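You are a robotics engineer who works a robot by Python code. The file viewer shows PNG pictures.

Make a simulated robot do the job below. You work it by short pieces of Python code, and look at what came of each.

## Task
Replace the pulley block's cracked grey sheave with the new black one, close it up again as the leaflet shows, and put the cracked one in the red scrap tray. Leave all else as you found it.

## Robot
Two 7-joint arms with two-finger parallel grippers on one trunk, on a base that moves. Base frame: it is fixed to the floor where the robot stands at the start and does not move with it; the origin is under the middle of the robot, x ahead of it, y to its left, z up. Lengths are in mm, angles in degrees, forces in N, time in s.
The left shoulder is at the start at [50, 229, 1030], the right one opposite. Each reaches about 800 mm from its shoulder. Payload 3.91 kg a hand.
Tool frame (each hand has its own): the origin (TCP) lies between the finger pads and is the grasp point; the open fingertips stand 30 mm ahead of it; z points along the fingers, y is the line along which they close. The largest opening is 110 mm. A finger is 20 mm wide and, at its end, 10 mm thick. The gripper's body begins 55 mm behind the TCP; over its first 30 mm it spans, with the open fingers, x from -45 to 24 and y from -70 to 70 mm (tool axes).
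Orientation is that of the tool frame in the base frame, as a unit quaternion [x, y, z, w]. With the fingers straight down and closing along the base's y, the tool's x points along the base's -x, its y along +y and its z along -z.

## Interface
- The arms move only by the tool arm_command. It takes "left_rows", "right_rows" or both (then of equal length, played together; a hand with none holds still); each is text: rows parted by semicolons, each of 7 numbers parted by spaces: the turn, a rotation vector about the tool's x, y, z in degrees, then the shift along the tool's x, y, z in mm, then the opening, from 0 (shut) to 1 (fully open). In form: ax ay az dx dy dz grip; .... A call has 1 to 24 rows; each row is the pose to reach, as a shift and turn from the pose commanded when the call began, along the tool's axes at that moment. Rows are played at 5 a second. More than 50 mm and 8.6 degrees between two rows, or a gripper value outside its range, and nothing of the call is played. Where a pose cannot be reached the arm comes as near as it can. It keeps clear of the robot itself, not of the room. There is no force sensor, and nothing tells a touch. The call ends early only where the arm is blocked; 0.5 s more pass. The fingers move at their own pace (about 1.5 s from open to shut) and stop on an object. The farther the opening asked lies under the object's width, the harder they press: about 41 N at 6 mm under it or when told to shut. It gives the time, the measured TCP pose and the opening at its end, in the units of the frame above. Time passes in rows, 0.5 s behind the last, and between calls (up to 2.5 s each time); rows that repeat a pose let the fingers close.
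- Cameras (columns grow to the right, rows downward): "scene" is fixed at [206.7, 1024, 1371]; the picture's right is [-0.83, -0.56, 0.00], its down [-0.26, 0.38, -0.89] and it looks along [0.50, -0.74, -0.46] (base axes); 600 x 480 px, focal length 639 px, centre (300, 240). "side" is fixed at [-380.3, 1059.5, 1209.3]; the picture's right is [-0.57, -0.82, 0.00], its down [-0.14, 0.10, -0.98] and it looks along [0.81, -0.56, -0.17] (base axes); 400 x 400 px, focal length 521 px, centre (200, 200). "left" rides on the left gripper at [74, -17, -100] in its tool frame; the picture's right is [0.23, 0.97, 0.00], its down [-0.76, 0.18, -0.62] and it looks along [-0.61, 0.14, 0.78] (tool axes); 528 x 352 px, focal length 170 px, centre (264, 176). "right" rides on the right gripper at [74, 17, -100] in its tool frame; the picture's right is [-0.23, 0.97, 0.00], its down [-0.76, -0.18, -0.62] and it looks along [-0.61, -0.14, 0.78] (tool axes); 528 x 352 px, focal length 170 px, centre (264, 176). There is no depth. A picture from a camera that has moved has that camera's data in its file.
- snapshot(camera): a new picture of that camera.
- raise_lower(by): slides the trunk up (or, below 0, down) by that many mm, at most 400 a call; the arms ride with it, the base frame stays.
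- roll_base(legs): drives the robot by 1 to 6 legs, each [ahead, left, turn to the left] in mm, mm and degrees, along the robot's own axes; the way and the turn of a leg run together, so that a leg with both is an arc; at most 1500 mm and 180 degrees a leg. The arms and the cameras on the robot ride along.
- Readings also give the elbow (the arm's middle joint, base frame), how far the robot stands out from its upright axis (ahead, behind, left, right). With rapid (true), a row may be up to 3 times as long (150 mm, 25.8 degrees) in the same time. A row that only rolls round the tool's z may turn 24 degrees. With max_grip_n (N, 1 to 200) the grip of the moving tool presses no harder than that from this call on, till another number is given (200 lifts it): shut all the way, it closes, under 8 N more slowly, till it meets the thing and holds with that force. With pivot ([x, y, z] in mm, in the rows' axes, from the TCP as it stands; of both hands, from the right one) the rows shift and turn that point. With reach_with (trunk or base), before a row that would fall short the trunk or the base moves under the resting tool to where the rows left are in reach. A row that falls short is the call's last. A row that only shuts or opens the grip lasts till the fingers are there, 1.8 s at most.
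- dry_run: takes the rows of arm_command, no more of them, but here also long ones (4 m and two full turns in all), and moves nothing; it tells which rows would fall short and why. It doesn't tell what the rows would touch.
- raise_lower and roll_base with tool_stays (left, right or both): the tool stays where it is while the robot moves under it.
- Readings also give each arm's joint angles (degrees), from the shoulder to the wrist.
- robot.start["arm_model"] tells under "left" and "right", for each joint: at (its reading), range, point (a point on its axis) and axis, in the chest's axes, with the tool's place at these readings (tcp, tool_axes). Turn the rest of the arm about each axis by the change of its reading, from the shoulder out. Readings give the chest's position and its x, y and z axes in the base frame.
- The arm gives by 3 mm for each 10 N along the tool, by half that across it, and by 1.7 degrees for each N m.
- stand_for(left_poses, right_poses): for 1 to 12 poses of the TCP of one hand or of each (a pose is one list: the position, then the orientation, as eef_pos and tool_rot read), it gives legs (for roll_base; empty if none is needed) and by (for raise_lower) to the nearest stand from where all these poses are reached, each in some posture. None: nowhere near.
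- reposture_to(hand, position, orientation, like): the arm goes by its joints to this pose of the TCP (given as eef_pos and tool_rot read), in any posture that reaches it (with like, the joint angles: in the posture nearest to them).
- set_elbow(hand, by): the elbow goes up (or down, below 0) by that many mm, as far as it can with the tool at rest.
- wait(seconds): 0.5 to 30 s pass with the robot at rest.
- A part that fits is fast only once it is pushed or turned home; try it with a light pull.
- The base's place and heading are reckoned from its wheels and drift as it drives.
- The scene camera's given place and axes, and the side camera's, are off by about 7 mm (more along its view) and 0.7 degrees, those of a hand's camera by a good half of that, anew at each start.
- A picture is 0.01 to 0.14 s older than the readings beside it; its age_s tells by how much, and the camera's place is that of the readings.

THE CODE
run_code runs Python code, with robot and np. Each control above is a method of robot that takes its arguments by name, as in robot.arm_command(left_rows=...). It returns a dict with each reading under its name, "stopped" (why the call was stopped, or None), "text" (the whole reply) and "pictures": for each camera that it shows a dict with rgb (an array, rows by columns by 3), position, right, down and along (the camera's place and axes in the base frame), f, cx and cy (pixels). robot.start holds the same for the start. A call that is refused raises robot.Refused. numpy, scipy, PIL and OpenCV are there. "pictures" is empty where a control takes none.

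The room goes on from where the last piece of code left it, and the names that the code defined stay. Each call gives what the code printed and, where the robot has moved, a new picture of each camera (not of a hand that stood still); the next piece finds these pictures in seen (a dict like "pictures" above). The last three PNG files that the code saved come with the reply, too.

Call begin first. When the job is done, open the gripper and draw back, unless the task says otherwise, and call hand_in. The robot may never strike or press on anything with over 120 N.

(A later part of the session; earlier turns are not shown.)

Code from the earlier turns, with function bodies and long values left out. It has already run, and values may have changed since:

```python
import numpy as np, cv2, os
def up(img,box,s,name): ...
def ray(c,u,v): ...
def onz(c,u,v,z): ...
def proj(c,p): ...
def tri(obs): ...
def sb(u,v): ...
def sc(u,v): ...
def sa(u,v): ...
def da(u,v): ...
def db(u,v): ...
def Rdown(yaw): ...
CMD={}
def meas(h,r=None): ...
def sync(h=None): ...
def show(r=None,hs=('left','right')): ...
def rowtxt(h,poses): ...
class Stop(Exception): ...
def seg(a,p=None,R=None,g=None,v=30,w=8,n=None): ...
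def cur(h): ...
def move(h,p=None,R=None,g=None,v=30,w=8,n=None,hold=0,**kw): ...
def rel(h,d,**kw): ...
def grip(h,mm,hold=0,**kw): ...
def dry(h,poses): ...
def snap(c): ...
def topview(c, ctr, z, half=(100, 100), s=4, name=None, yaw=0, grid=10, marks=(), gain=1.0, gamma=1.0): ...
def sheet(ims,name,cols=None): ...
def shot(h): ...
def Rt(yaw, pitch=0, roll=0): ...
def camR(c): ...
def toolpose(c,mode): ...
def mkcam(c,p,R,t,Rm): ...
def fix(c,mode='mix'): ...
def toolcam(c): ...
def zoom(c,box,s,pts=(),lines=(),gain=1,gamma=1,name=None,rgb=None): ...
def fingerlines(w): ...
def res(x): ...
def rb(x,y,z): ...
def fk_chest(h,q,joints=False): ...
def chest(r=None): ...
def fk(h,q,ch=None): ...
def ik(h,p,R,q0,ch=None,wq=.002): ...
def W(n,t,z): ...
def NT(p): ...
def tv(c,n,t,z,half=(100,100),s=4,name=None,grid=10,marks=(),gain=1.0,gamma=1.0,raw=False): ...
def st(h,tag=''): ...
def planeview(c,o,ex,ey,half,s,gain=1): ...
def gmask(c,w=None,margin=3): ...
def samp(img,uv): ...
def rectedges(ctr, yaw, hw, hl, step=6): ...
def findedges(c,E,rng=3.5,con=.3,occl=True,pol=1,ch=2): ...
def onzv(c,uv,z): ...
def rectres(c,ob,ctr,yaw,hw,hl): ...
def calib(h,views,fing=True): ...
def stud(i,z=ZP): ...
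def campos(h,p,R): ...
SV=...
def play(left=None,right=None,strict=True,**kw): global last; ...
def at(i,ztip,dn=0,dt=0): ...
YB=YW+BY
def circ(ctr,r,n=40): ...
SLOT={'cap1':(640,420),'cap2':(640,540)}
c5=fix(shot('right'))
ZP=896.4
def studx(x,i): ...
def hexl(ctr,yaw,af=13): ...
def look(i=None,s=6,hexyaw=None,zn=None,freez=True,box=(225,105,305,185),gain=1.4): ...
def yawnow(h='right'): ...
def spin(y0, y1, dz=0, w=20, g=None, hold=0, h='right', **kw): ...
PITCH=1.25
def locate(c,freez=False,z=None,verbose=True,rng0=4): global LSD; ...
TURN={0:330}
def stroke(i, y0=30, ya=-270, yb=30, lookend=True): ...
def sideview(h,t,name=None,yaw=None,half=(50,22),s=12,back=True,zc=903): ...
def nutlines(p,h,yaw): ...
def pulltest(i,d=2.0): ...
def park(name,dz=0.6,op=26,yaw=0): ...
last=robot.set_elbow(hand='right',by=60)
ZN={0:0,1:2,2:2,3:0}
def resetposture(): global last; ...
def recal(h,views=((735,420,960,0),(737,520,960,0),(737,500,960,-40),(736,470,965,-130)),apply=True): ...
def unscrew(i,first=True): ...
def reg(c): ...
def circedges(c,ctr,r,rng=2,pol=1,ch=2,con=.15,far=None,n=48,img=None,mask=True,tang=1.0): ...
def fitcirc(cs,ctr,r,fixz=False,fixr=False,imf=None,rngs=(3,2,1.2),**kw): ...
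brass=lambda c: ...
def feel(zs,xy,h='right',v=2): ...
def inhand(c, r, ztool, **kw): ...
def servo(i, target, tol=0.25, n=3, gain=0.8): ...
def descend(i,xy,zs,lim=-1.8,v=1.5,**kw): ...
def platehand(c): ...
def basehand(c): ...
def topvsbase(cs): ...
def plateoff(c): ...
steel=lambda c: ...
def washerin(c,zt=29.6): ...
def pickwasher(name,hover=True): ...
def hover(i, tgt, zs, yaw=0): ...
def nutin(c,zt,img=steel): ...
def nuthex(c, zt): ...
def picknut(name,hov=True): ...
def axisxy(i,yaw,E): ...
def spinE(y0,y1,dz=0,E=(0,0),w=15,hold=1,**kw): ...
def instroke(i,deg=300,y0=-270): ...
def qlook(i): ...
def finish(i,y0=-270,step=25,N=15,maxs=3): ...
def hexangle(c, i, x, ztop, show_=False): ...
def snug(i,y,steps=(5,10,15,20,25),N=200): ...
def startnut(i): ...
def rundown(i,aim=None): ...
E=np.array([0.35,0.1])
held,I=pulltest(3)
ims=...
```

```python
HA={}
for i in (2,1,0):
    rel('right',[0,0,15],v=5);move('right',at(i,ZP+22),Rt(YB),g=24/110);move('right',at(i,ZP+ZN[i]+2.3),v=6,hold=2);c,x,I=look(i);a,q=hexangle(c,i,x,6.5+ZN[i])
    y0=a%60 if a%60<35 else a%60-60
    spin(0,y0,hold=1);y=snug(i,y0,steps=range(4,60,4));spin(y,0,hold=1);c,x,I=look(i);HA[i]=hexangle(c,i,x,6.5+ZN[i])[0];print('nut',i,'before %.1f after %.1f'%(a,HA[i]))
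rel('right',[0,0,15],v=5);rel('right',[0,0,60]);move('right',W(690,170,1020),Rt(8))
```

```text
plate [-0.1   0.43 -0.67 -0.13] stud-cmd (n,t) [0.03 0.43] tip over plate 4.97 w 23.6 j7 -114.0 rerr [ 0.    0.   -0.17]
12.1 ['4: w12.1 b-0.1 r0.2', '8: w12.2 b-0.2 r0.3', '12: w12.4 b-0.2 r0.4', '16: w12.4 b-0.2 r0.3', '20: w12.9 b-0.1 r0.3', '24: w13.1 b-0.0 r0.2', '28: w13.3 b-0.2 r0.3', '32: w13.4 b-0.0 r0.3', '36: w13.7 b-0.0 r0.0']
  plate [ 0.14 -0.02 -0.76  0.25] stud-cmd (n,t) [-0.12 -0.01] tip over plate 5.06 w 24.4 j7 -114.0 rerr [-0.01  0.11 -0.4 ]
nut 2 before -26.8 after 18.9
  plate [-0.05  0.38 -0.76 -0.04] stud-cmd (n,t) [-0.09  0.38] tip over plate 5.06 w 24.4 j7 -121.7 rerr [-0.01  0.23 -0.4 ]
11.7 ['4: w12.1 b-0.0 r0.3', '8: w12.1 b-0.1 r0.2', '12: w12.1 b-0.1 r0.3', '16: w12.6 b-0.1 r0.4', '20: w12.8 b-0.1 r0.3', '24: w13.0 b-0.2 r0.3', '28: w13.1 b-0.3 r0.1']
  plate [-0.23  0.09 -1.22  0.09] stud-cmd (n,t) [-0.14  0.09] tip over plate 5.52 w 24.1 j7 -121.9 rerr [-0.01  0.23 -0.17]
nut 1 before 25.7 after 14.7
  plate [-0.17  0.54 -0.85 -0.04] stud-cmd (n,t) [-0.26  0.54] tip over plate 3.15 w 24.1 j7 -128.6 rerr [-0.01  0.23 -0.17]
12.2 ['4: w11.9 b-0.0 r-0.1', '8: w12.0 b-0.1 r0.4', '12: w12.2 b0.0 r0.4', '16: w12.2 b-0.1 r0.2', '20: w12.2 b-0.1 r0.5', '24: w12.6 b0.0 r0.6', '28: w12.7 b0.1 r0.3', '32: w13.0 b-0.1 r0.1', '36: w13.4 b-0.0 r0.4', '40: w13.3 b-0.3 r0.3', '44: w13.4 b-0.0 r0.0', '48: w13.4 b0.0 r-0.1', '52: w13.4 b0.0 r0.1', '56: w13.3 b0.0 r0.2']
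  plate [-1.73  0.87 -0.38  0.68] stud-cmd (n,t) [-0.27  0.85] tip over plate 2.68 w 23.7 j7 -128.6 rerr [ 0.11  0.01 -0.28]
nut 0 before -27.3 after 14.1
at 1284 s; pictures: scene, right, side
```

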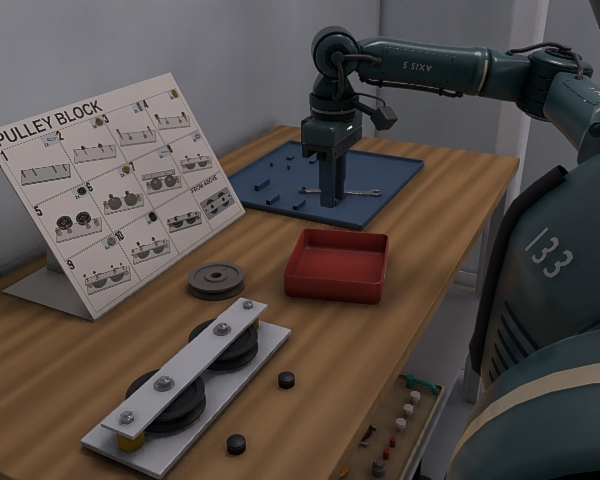

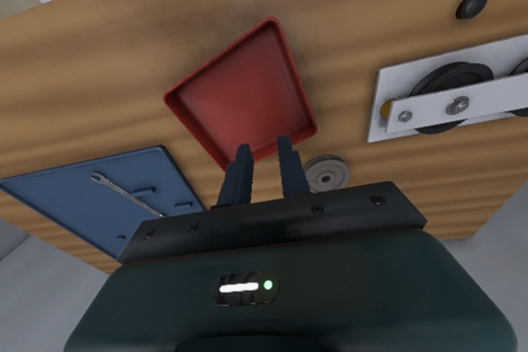

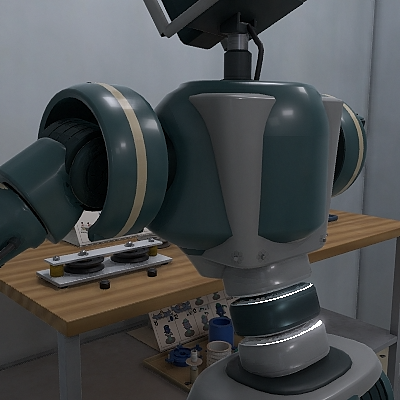

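```python
print(last['left_joint angles'],last['chest position'])
pl=seg(cur('left'),W(740,820,1030),Rt(8,60),n=1);pl+=seg(pl[-1],W(740,540,1020),Rt(0,68),n=1);pl+=seg(pl[-1],W(765,560,968),n=1);pl+=seg(pl[-1],W(765,400,968),Rt(-8,68),n=1)
r=dry('left',pl)
```

```text
[9.7, 56.8, -15.3, 123.9, -158.1, 57.2, -136.0] [156.0, 584.0, 1147.1]
every row is in reach
at 1284 s; pictures: scene, side
```

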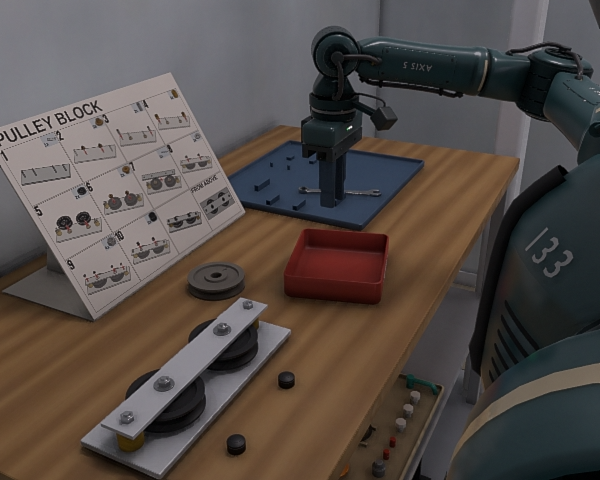

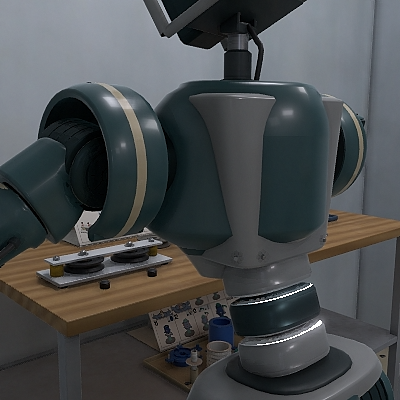

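```python
move('left',W(760,840,1030),Rt(8,60))
last=robot.set_elbow(hand='left',by=float(1190-last['left_elbow'][2]));print(last['left_elbow'],last['left_joint angles']);show(hs=['left'])
if last['left_elbow'][2]>1100:
    SV2=[]
    move('left',W(740,540,1020),Rt(0,68));print(last['left_elbow'])
    move('left',W(765,560,968),hold=2);SV2.append(fix(shot('left')));print(last['left_elbow'])
    move('left',W(765,400,968),Rt(-8,68),hold=2);SV2.append(fix(shot('left')));print(last['left_elbow'])
    ims=[]
    for k,t in ((0,595.5),(1,349.5)):
        for S_ in (SV,SV2): ims.append(planeview(S_[k],W(stud(3 if k==0 else 0)[0],t,901),W(0,-1,0),W(0,0,1),(24,14),16,1.4))
    sheet(ims,'a.png',2)
    sheet([planeview(c,W(737,t,900),W(0,-1,0),W(0,0,1),(80,22),9,1.4) for c,t in zip(SV2,(560,390))],'b.png',1)
```

```text
[257.7, 1115.0, 1183.1] [110.8, 68.0, -117.8, 125.1, -149.5, 54.0, -98.0]
left p [ 636.3  934.9 1031.2] err [ 0.6 -2.7  1.2] rerr [-0.17 -0.19  0.11] w 109.9 q [110.8, 68.0, -117.8, 125.1, -149.5, 54.0, -98.0]
[460.5, 923.8, 1186.8]
[459.3, 925.9, 1175.5]
[481.3, 799.8, 1154.5]
at 1294 s; pictures: scene, left, side, a.png, b.png
```

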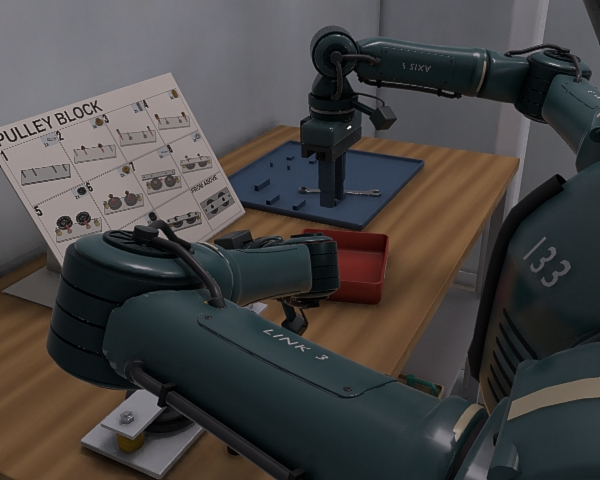

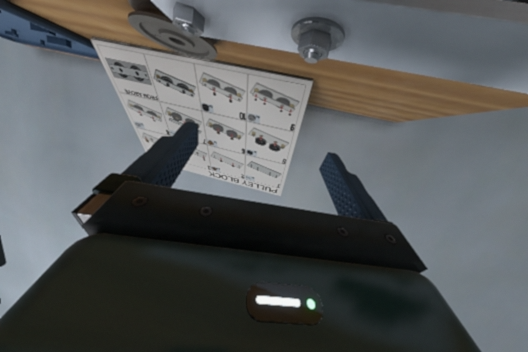

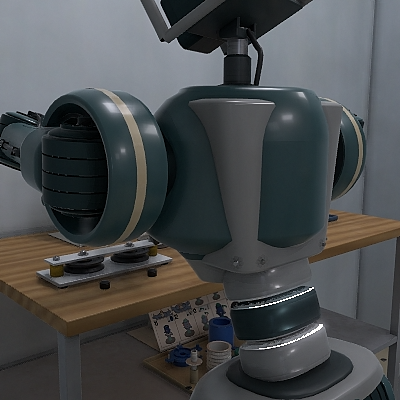

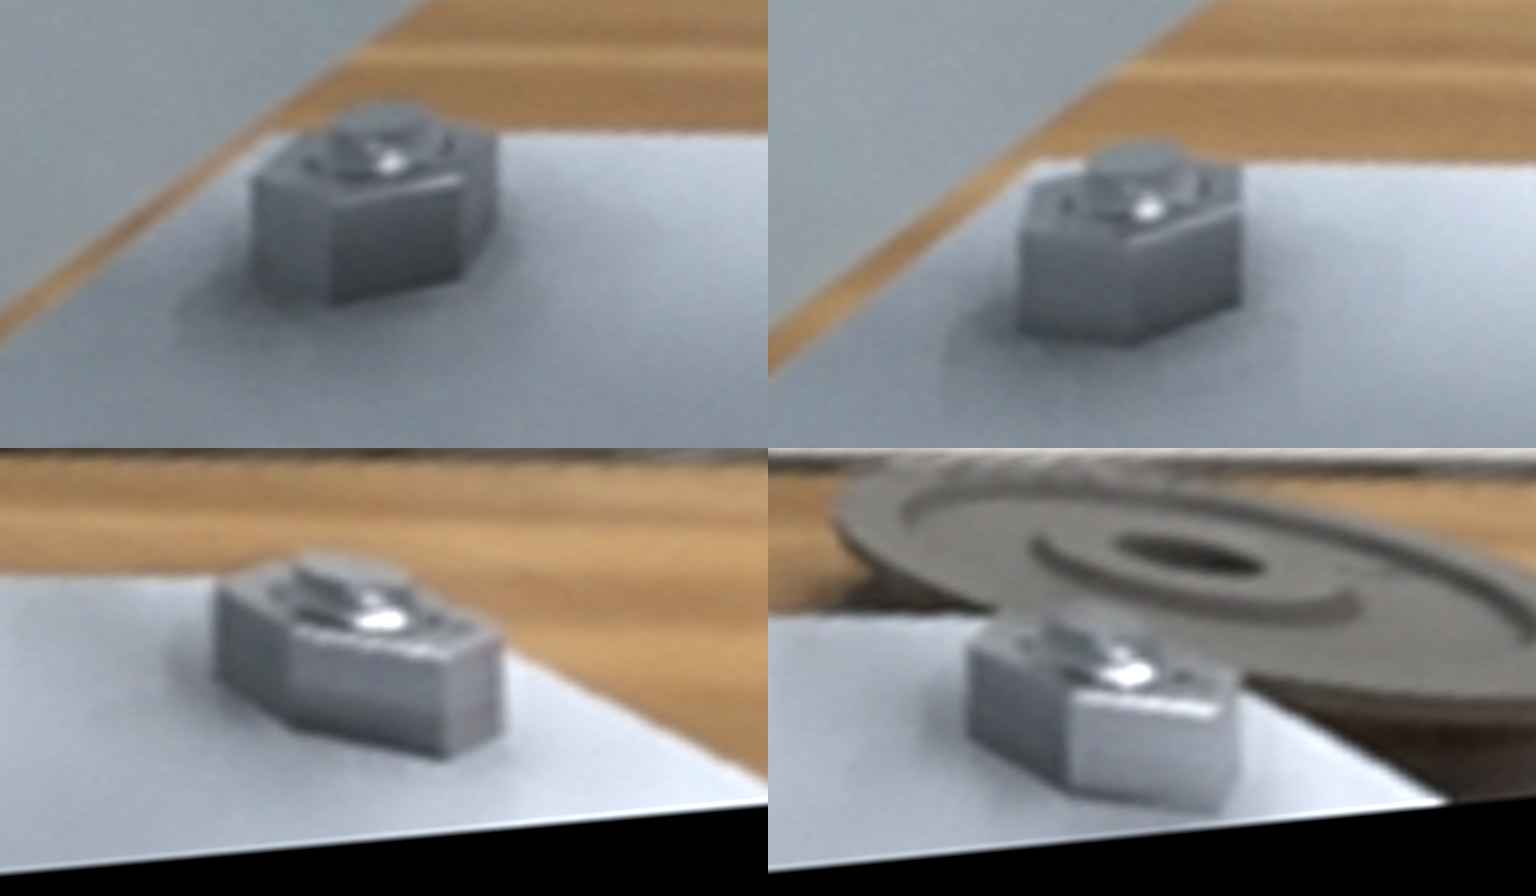

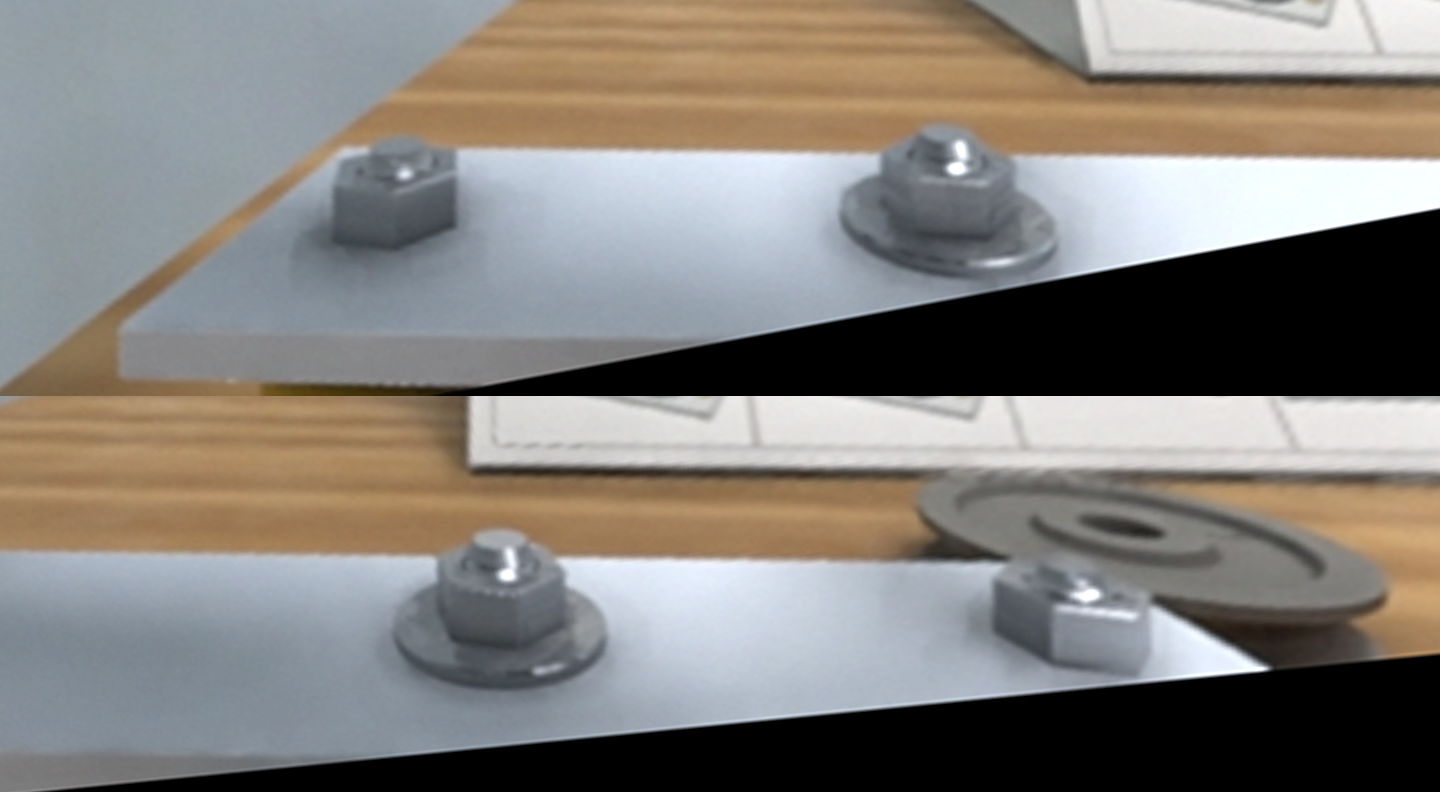

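```python
move('left',W(740,420,1020));move('left',W(760,840,1030),Rt(8,60));move('left',W(760,880,960))
last=robot.set_elbow(hand='left',by=-150);print(last['left_elbow'],last['left_joint angles'])
move('right',W(700,400,990),Rt(YB),g=36/110);recal('right')
def capin(c,zt=21.5): return inhand(c,10,zt,pol=-1,ch=0,rngs=(2.5,1.2),far=1)
move('right',W(700,440,965),Rt(YB));move('right',W(*SLOT['cap1'],960));move('right',W(*SLOT['cap1'],900),v=15);move('right',W(*SLOT['cap1'],881.4),v=4,hold=2);c=shot('right')
print('ref',capin(c5),'now',capin(c))
sheet([zoom(k,(235,120,295,180),8,gain=1.8) for k in (c5,c)],'a.png')
```

```text
[204.2, 1091.2, 1005.2] [20.3, 60.6, -25.6, 120.3, -156.2, 55.8, -131.7]
plate d(n,t,z,yaw) [-0.6   1.05 -1.2  -0.11] sd [0.05 0.05 0.06 0.03] 48 89
plate d(n,t,z,yaw) [ 1.09  0.92 -1.08 -0.08] sd [0.06 0.06 0.07 0.03] 45 92
plate d(n,t,z,yaw) [-0.58  0.26 -0.44 -0.18] sd [0.05 0.07 0.08 0.03] 23 78
plate d(n,t,z,yaw) [ 0.3   0.32 -1.45 -0.06] sd [0.05 0.07 0.09 0.04] 27 73
mean [ 0.05  0.64 -1.04 -0.11]
ref [-0.04 -0.12 10.06 27.  ] now [ 0.56  0.06 10.31 27.  ]
at 1319 s; pictures: scene, right, left, side, a.png
```

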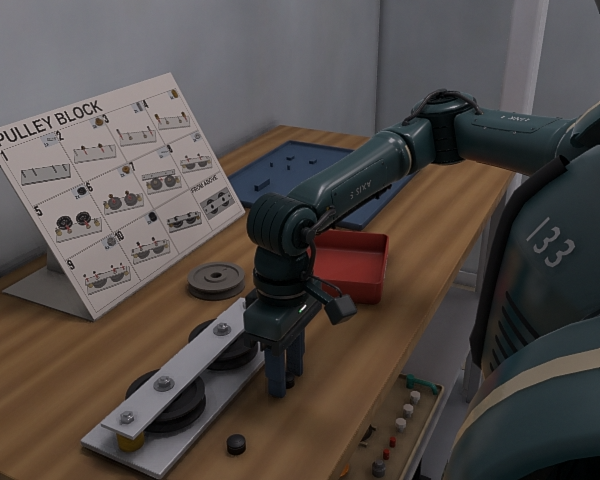

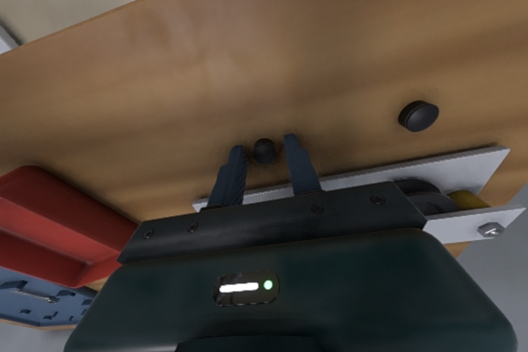

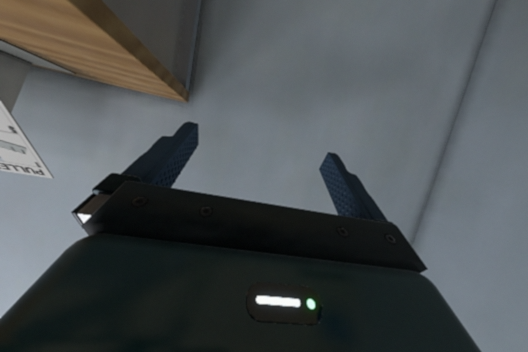

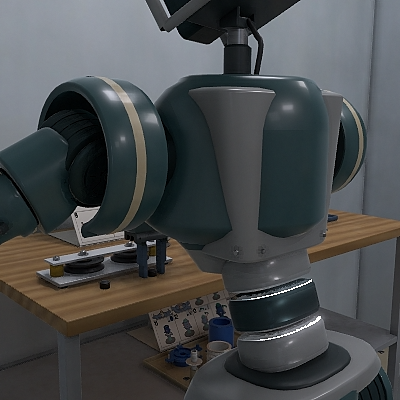

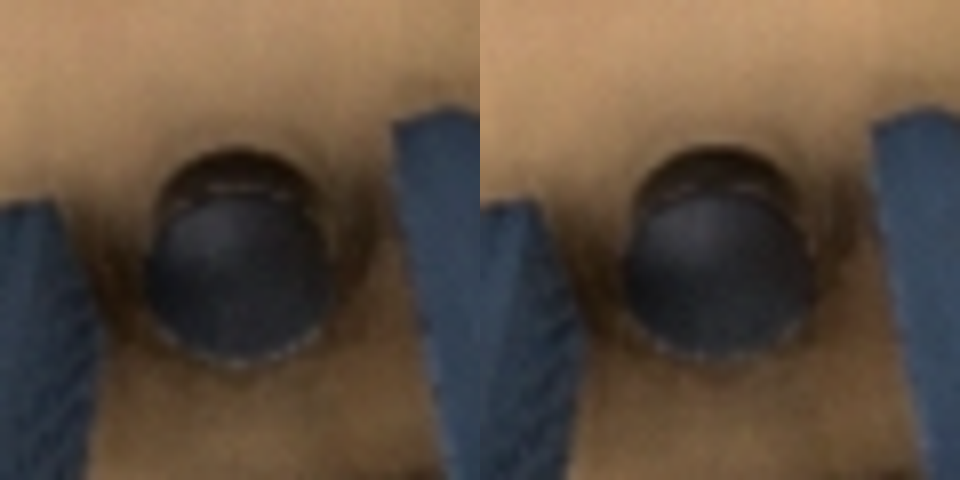

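```python
def putcap(i,E):
    grip('right',10,hold=3);st('right');rel('right',[0,0,10],v=3);rel('right',[0,0,70],v=20)
    yw=HA[i];zb=ZP+30
    xy,I=hover(i,stud(i)[:2]-axisxy(i,yw,E),zb+np.array([27,23,19]),yaw=yw)
    ims,ok=descend(i,xy,zb+np.array([15,13,11.5,10,8.5,7,6,5,4]),lim=-2.2,v=1,box=(235,115,295,175),s=6,gain=1.8)
    return xy,ims
xy,ims=putcap(1,np.array([0.3,0]));sheet(ims,'a.png',5)
```

```text
cmd [640.  420.  881.4] meas [640.38 419.96 881.9 ] fkc [ 404.05 -138.27 -272.6 ] rerr [ 0.    0.   -0.28] w 19.9 j7 -105.9 ch 1153.8
  plate [-0.04 -0.09  0.94  0.03] stud-cmd (n,t) [-0.3  -0.16] tip over plate 26.06 w 19.9 j7 -136.5 rerr [-0.11 -0.02 -0.17]
  plate [-0.21 -0.33  0.4  -0.14] stud-cmd (n,t) [-0.64 -0.4 ] tip over plate 22.60 w 19.9 j7 -136.5 rerr [-0.23 -0.04 -0.28]
  plate [-0.22 -0.27  0.57 -0.07] stud-cmd (n,t) [-0.59 -0.34] tip over plate 18.43 w 19.9 j7 -136.5 rerr [-0.2  -0.16 -0.17]
mean offset [-0.22 -0.23]
z 941.4  plate [ 0.52 -0.31  0.29 -0.04] stud-cmd (n,t) [ 0.4  -0.15] tip over plate 14.71 w 19.9 j7 -136.3 rerr [-0.2  -0.16 -0.17]
z 939.4  plate [ 0.47 -0.27 -0.3  -0.09] stud-cmd (n,t) [ 0.29 -0.11] tip over plate 13.30 w 19.9 j7 -136.3 rerr [-0.2  -0.16 -0.17]
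z 937.9  plate [ 0.41 -0.13 -0.2  -0.04] stud-cmd (n,t) [0.3  0.03] tip over plate 11.70 w 19.9 j7 -136.4 rerr [-0.2  -0.16 -0.17]
z 936.4  plate [ 0.56 -0.62  0.12 -0.06] stud-cmd (n,t) [ 0.42 -0.46] tip over plate 9.88 w 19.9 j7 -136.3 rerr [-0.2  -0.16 -0.17]
z 934.9  plate [ 0.46 -0.58 -0.   -0.01] stud-cmd (n,t) [ 0.38 -0.43] tip over plate 8.50 w 19.9 j7 -136.3 rerr [-0.2  -0.16 -0.17]
z 933.4  plate [ 0.64 -0.32  0.18 -0.21] stud-cmd (n,t) [ 0.34 -0.16] tip over plate 6.82 w 19.9 j7 -136.4 rerr [-0.2  -0.16 -0.17]
z 932.4  plate [ 0.61 -0.44  0.16 -0.09] stud-cmd (n,t) [ 0.45 -0.28] tip over plate 5.84 w 19.9 j7 -136.4 rerr [-0.2  -0.16 -0.17]
z 931.4  plate [ 0.24 -0.42  0.19  0.15] stud-cmd (n,t) [ 0.32 -0.26] tip over plate 4.81 w 19.9 j7 -136.4 rerr [-0.2  -0.16 -0.17]
z 930.4  plate [ 0.37 -0.18  0.16 -0.13] stud-cmd (n,t) [ 0.16 -0.02] tip over plate 3.84 w 19.9 j7 -136.4 rerr [-0.2  -0.16 -0.17]
at 1334 s; pictures: scene, right, side, a.png
```

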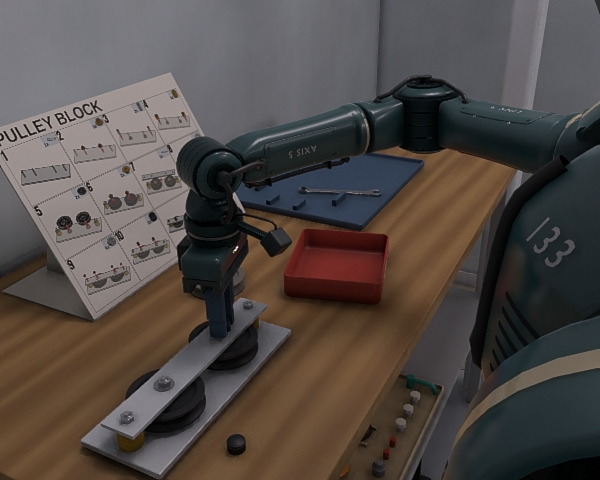

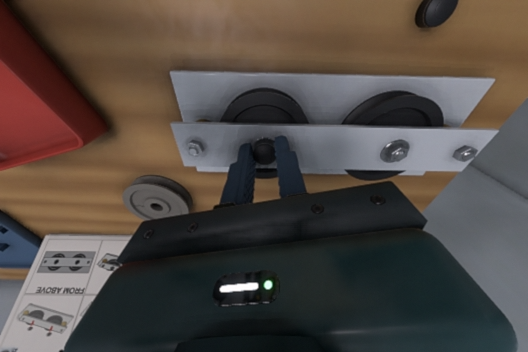

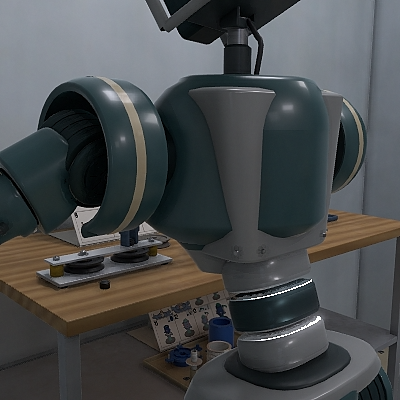

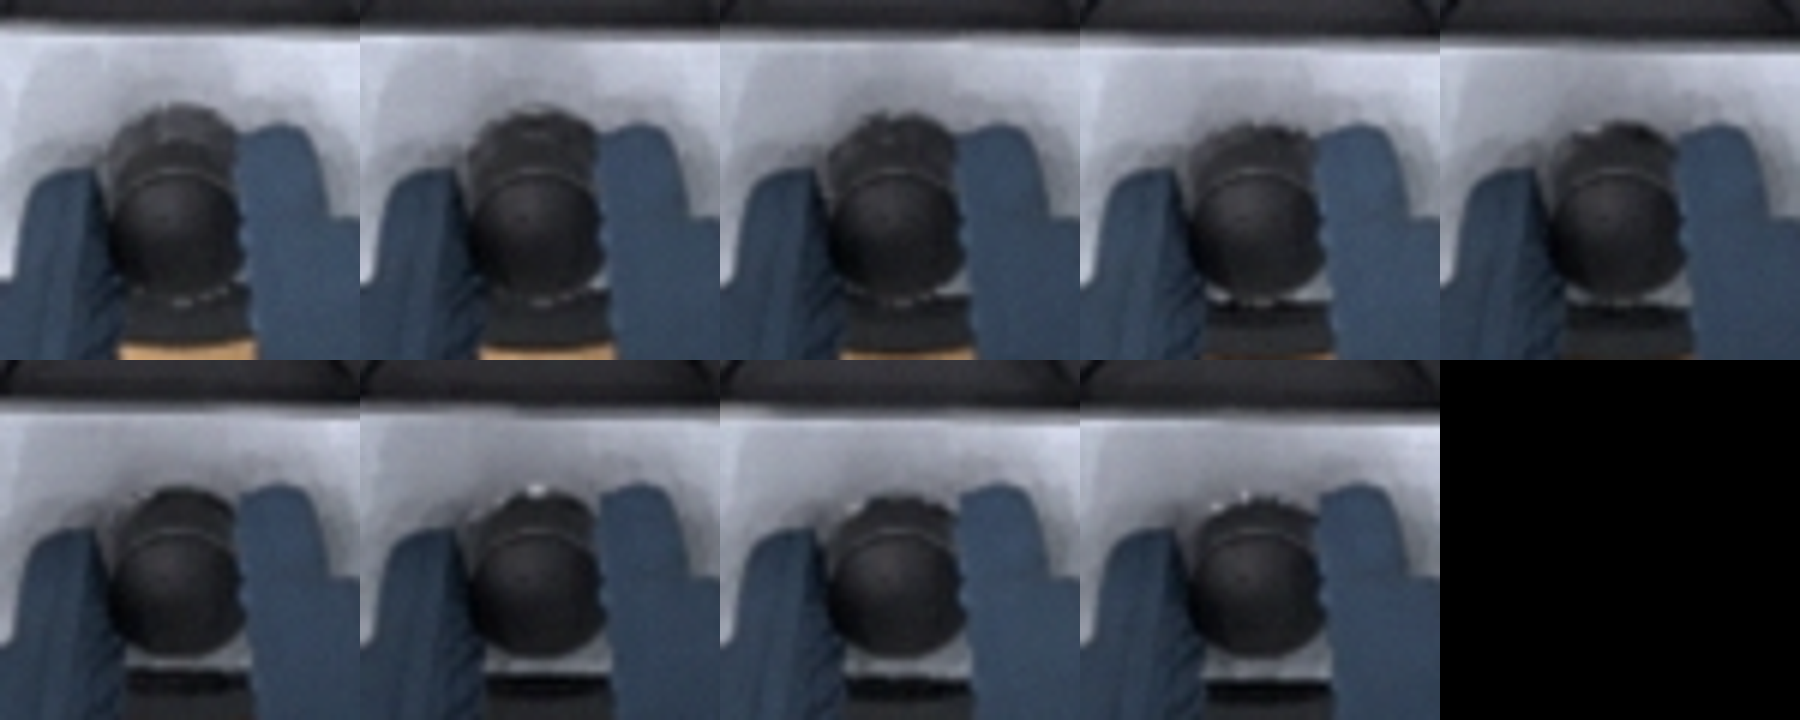

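```python
zb=ZP+30
ims,ok=descend(1,xy,zb+np.array([3.2,2.4,1.4,0.4]),lim=-2.2,v=0.8,box=(235,115,295,175),s=6,gain=1.8);st('right')
sheet(ims,'a.png',5)
```

```text
z 929.6  plate [ 0.36 -0.18 -0.63 -0.13] stud-cmd (n,t) [ 0.14 -0.02] tip over plate 3.83 w 19.9 j7 -136.4 rerr [-0.11 -0.02 -0.17]
z 928.8  plate [ 0.36 -0.19 -1.43 -0.13] stud-cmd (n,t) [ 0.16 -0.04] tip over plate 3.83 w 19.9 j7 -136.4 rerr [-0.2  -0.16 -0.17]
z 927.8  plate [ 0.38 -0.18 -2.43 -0.12] stud-cmd (n,t) [ 0.17 -0.02] tip over plate 3.83 w 19.9 j7 -136.4 rerr [-0.09 -0.13 -0.17]
held up at 930.2293048769176
 cmd [735.88 412.35 927.8 ] meas [735.6  412.74 930.  ] fkc [ 498.7  -145.94 -223.6 ] rerr [-0.09 -0.13 -0.17] w 19.9 j7 -136.4 ch 1153.7
at 1337 s; pictures: scene, side, a.png
```

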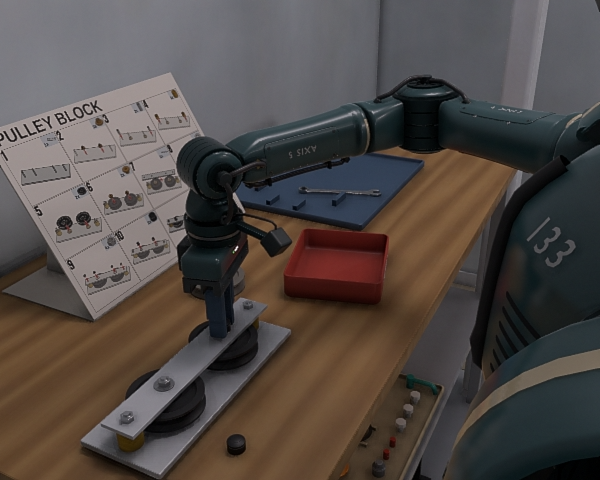

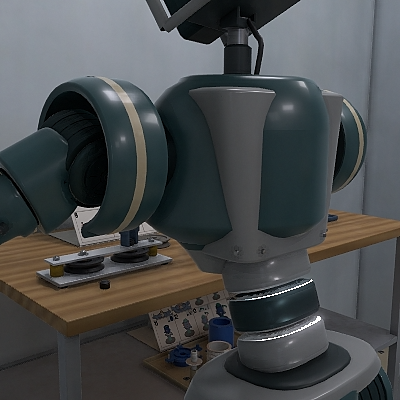

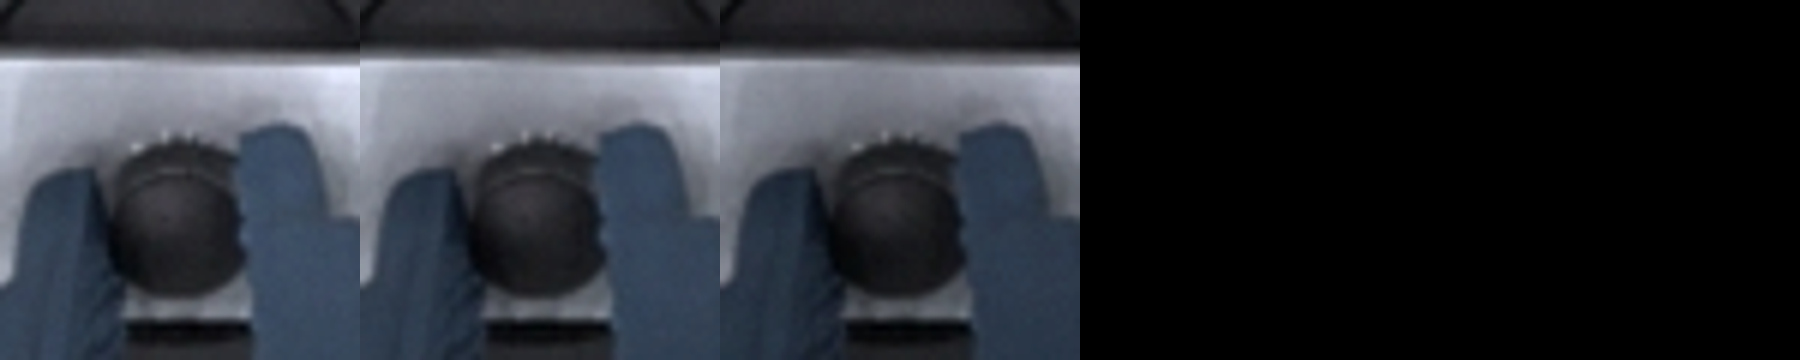

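```python
for h in (3.0,4.0,4.8,5.6,6.4,7.2,8.0,9.0):
    move('right',W(*xy,zb+h),v=0.8,hold=2);print('h %.1f'%h,end='');c,x,I=look(1);print('      measz %.1f'%(meas('right')[0][2]-zb))
    if x[2]-ZP>2.0: print('holds');break
```

```text
h 3.0  plate [ 0.37 -0.2  -0.84 -0.13] stud-cmd (n,t) [ 0.16 -0.04] tip over plate 3.84 w 19.9 j7 -136.4 rerr [-0.2  -0.16 -0.17]
      measz 3.6
h 4.0  plate [ 0.4  -0.21  0.17 -0.13] stud-cmd (n,t) [ 0.2  -0.05] tip over plate 3.83 w 19.9 j7 -136.4 rerr [-0.2  -0.16 -0.17]
      measz 3.6
h 4.8  plate [ 0.48 -0.58 -0.23 -0.11] stud-cmd (n,t) [ 0.29 -0.42] tip over plate 5.03 w 19.9 j7 -136.4 rerr [-0.2  -0.16 -0.17]
      measz 3.1
h 5.6  plate [ 0.45 -0.49  0.44 -0.09] stud-cmd (n,t) [ 0.28 -0.33] tip over plate 5.16 w 19.9 j7 -136.4 rerr [-0.2  -0.16 -0.17]
      measz 3.2
h 6.4  plate [ 0.5  -0.33  0.35 -0.01] stud-cmd (n,t) [ 0.41 -0.17] tip over plate 6.05 w 19.9 j7 -136.4 rerr [-0.2  -0.16 -0.17]
      measz 6.4
h 7.2  plate [ 0.49 -0.3   0.15 -0.05] stud-cmd (n,t) [ 0.37 -0.14] tip over plate 7.05 w 19.9 j7 -136.4 rerr [-0.2  -0.16 -0.17]
      measz 7.0
h 8.0  plate [ 0.45 -0.35 -0.12 -0.02] stud-cmd (n,t) [ 0.36 -0.2 ] tip over plate 8.12 w 19.9 j7 -136.4 rerr [-0.2  -0.16 -0.17]
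      measz 7.8
h 9.0  plate [ 0.53 -0.26 -0.13 -0.09] stud-cmd (n,t) [ 0.35 -0.1 ] tip over plate 9.13 w 19.9 j7 -136.4 rerr [-0.2  -0.16 -0.17]
      measz 10.0
at 1343 s; pictures: scene, right, side
```

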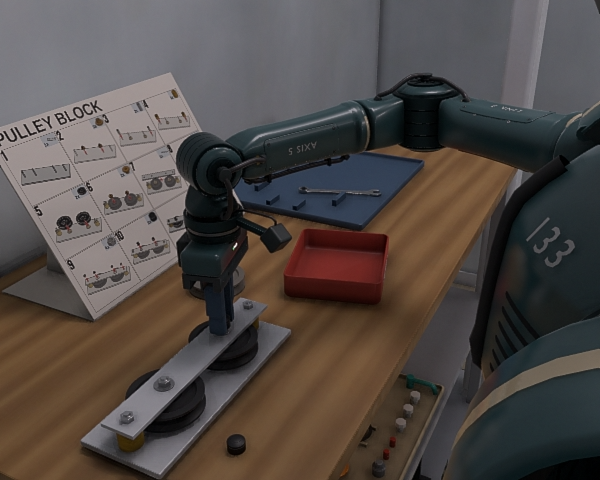

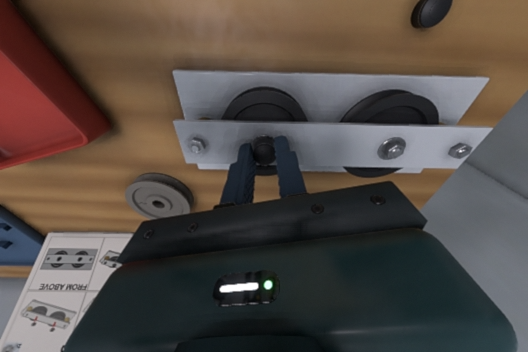

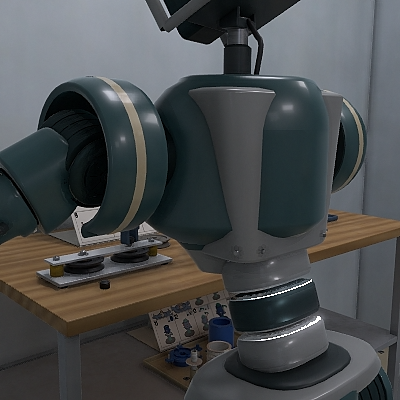

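```python
move('right',W(*xy,zb+3.7),v=1,hold=2);cA,_,IA=look(1,box=(235,115,295,175),s=8,gain=1.8);grip('right',34,hold=2);cB_,_,IB=look(1,box=(235,115,295,175),s=8,gain=1.8)
rel('right',[0,0,20],v=5);rel('right',[0,0,60]);move('right',W(690,170,1020),Rt(8))
def leftin():
    global last
    move('left',W(760,840,1030),Rt(8,60));last=robot.set_elbow(hand='left',by=float(1190-last['left_elbow'][2]));assert last['left_elbow'][2]>1100
    move('left',W(740,540,1020),Rt(0,68))
def leftout():
    global last
    move('left',W(740,NT(CMD['left'][0])[1],1020));move('left',W(760,840,1030),Rt(8,60));move('left',W(760,880,960));last=robot.set_elbow(hand='left',by=-150)
leftin();move('left',W(740,420,1020));move('left',W(765,400,968),Rt(-8,68),hold=2);S3=fix(shot('left'))
sheet([IA,IB],'a.png')
sheet([planeview(k,W(stud(1)[0],412.5,905),W(0,-1,0),W(0,0,1),(20,18),14,2.0) for k in (SV[1],SV2[1],S3)],'b.png')
```

```text
plate [ 0.26 -0.48 -0.46 -0.02] stud-cmd (n,t) [ 0.17 -0.33] tip over plate 4.16 w 19.9 j7 -136.4 rerr [-0.2  -0.16 -0.17]
  plate [ 0.27 -0.24  0.77  0.03] stud-cmd (n,t) [ 0.22 -0.09] tip over plate 2.93 w 33.8 j7 -136.4 rerr [-0.2  -0.16 -0.17]
at 1358 s; pictures: scene, right, left, side, a.png, b.png
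```

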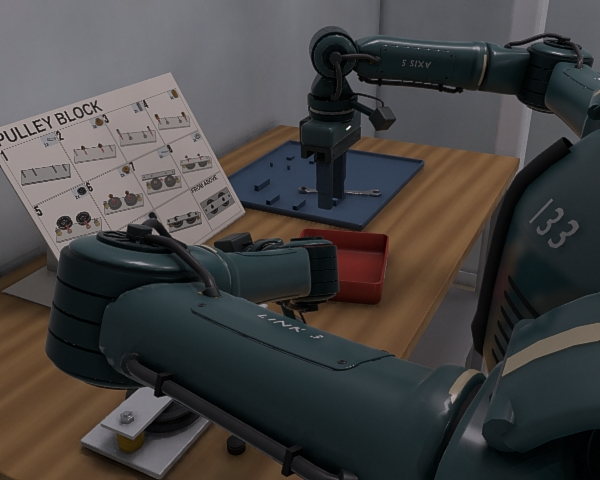

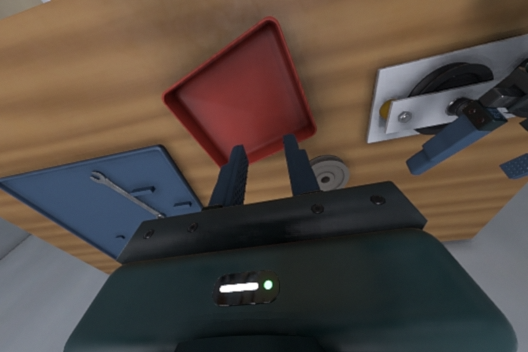

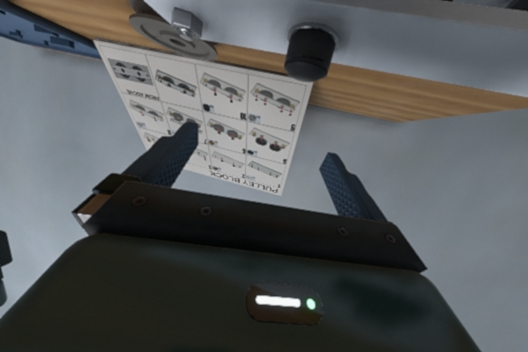

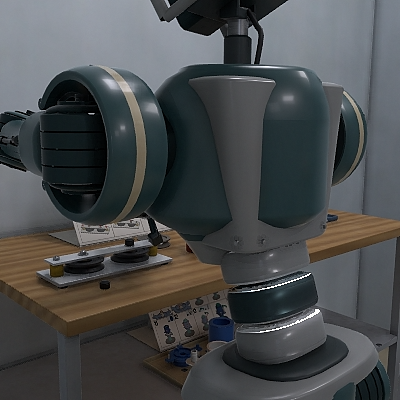

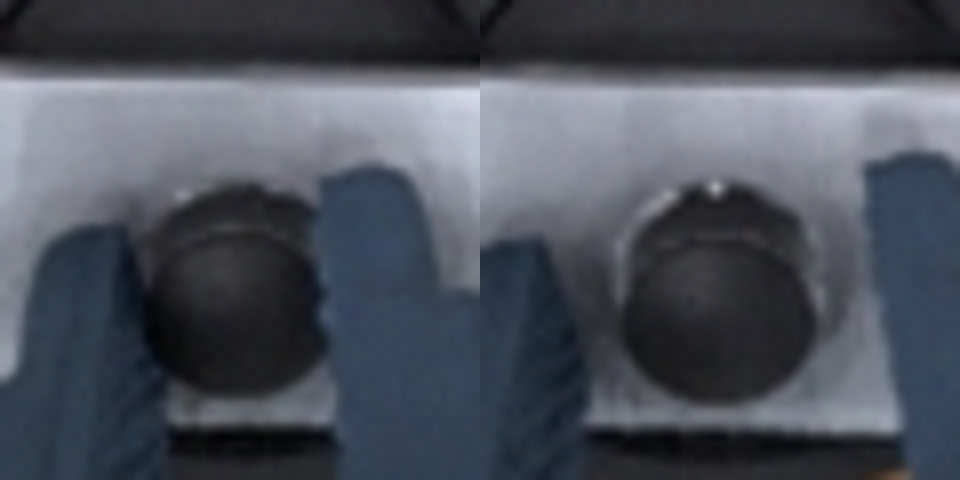

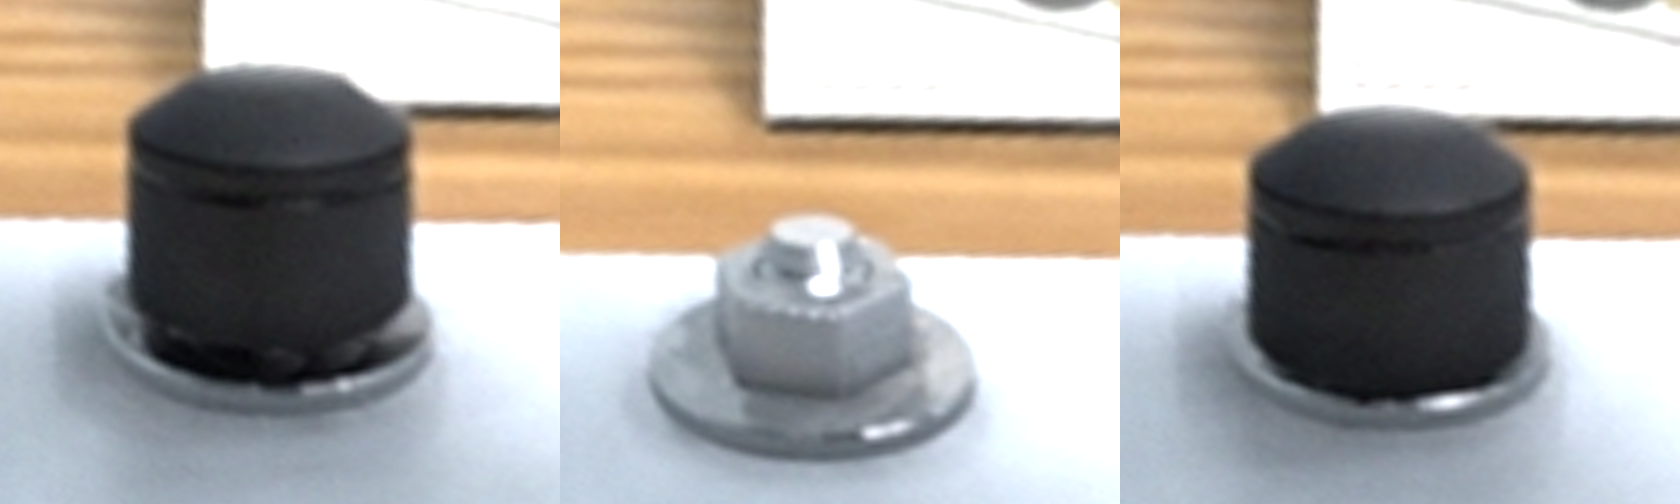

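```python
leftout()
move('right',W(700,400,990),Rt(YB));move('right',at(1,ZP+30),g=0,hold=2);st('right')
ims,ok=descend(1,stud(1)[:2],zb+np.array([20,18,16.5,15,13.5,12,11]),lim=-4.5,v=1);st('right')
move('right',at(1,ZP+26),v=3,g=0);grip('right',34,hold=1)
move('right',at(1,ZP+5.0),v=4,hold=2);c,x,I0=look(1,box=(235,115,295,175),s=8,gain=1.8);grip('right',10,hold=3);c,x,I1=look(1)
for h in (5.8,6.6,7.4,8.4):
    move('right',at(1,ZP+h),v=0.8,hold=2);print('h %.1f'%h,end='');c,x,I=look(1)
    if x[2]-ZP>1.8: print('holds');break
sheet([I0,I],'a.png')
```

```text
cmd [735.81 412.51 956.4 ] meas [734.97 412.53 956.7 ] fkc [ 499.2  -146.92 -208.76] rerr [-0.01  0.11 -0.17] w 0.0 j7 -121.9 ch 1165.0
z 946.4  plate [ 0.05 -0.48 -0.14 -0.1 ] stud-cmd (n,t) [-0.05 -0.48] tip over plate 20.14 w 0.0 j7 -121.9 rerr [-0.01  0.11 -0.17]
z 944.4  plate [-0.01 -0.61 -0.22 -0.06] stud-cmd (n,t) [-0.07 -0.6 ] tip over plate 18.22 w 0.0 j7 -121.9 rerr [-0.01  0.11 -0.17]
z 942.9  plate [ 0.03 -0.61 -1.68 -0.07] stud-cmd (n,t) [-0.04 -0.61] tip over plate 18.18 w 0.0 j7 -121.9 rerr [ 0.    0.   -0.17]
z 941.4  plate [ 0.05 -0.61 -3.16 -0.07] stud-cmd (n,t) [-0.02 -0.61] tip over plate 18.16 w 0.0 j7 -121.9 rerr [ 0.    0.   -0.17]
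z 939.9  plate [ 0.29 -0.81 -4.78 -0.11] stud-cmd (n,t) [ 0.18 -0.81] tip over plate 18.28 w 0.0 j7 -121.9 rerr [ 0.01 -0.11 -0.17]
held up at 944.6753151358989
 cmd [735.81 412.51 939.9 ] meas [736.08 413.28 943.9 ] fkc [ 500.   -146.77 -221.01] rerr [ 0.01 -0.11 -0.17] w 0.0 j7 -121.9 ch 1165.2
  plate [ 0.4  -0.21 -0.02 -0.07] stud-cmd (n,t) [ 0.33 -0.21] tip over plate 5.02 w 34.0 j7 -122.0 rerr [ 0.11  0.01 -0.17]
  plate [ 0.4  -0.01 -0.06 -0.05] stud-cmd (n,t) [ 0.35 -0.01] tip over plate 5.06 w 19.5 j7 -121.9 rerr [ 0.    0.   -0.17]
h 5.8  plate [ 0.35 -0.01  0.65 -0.05] stud-cmd (n,t) [ 0.3  -0.01] tip over plate 5.15 w 19.5 j7 -121.9 rerr [ 0.    0.   -0.17]
h 6.6  plate [ 0.19 -0.68  0.02  0.01] stud-cmd (n,t) [ 0.2  -0.68] tip over plate 6.58 w 19.5 j7 -121.9 rerr [ 0.11  0.12 -0.17]
h 7.4  plate [ 0.52 -0.97  0.3  -0.14] stud-cmd (n,t) [ 0.37 -0.97] tip over plate 7.10 w 19.5 j7 -121.9 rerr [ 0.11  0.12 -0.17]
h 8.4  plate [ 0.39 -0.99  0.15 -0.09] stud-cmd (n,t) [ 0.3  -0.99] tip over plate 8.25 w 19.5 j7 -121.9 rerr [ 0.11  0.12 -0.17]
at 1385 s; pictures: scene, right, left, side, a.png
```

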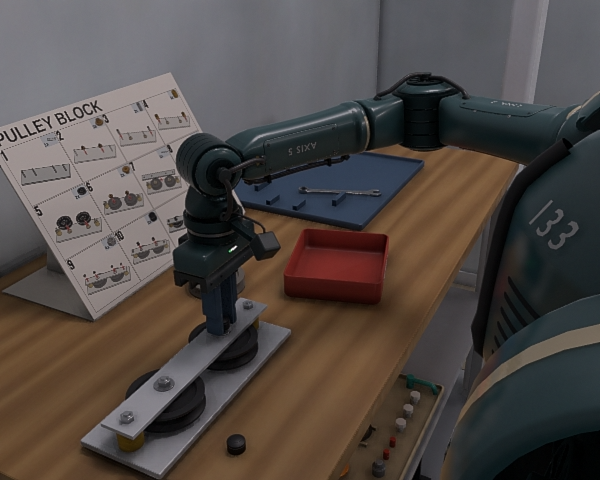

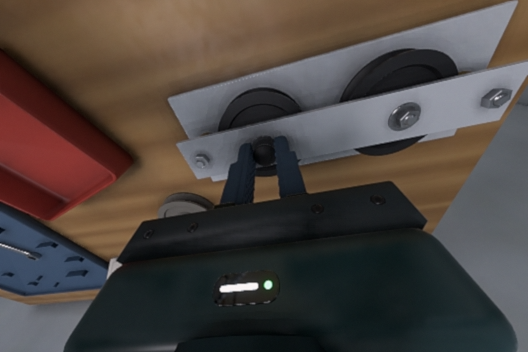

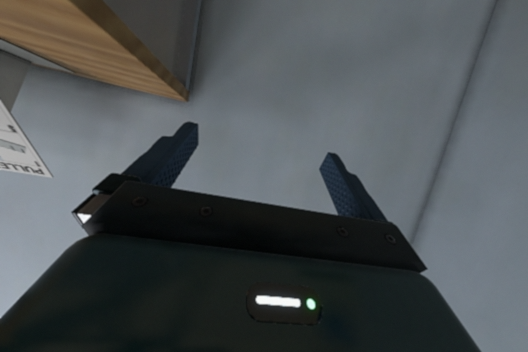

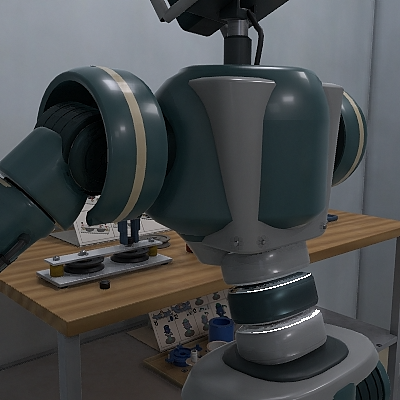

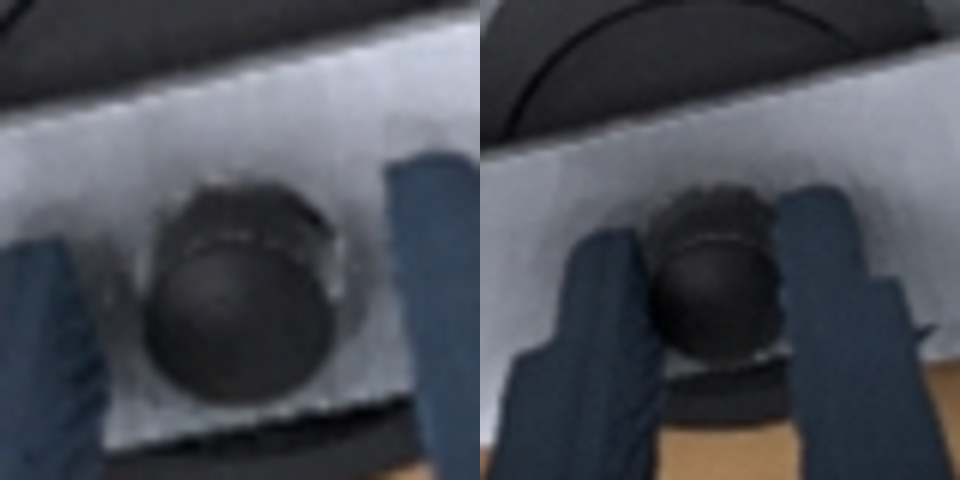

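```python
import inspect
print(st('right'))
c=shot('right')
from PIL import Image
Image.fromarray(c['rgb']).resize((1056,704),Image.LANCZOS).save('r.png')
s=robot.snapshot(camera='scene')
Image.fromarray(s['pictures']['scene']['rgb']).resize((1200,960),Image.LANCZOS).save('s.png')
```

```text
cmd [735.81 412.51 934.8 ] meas [736.66 413.8  934.8 ] fkc [ 499.05 -146.2  -230.55] rerr [ 0.11  0.12 -0.17] w 19.5 j7 -121.9 ch 1164.0
None
at 1385 s; pictures: r.png, s.png
```

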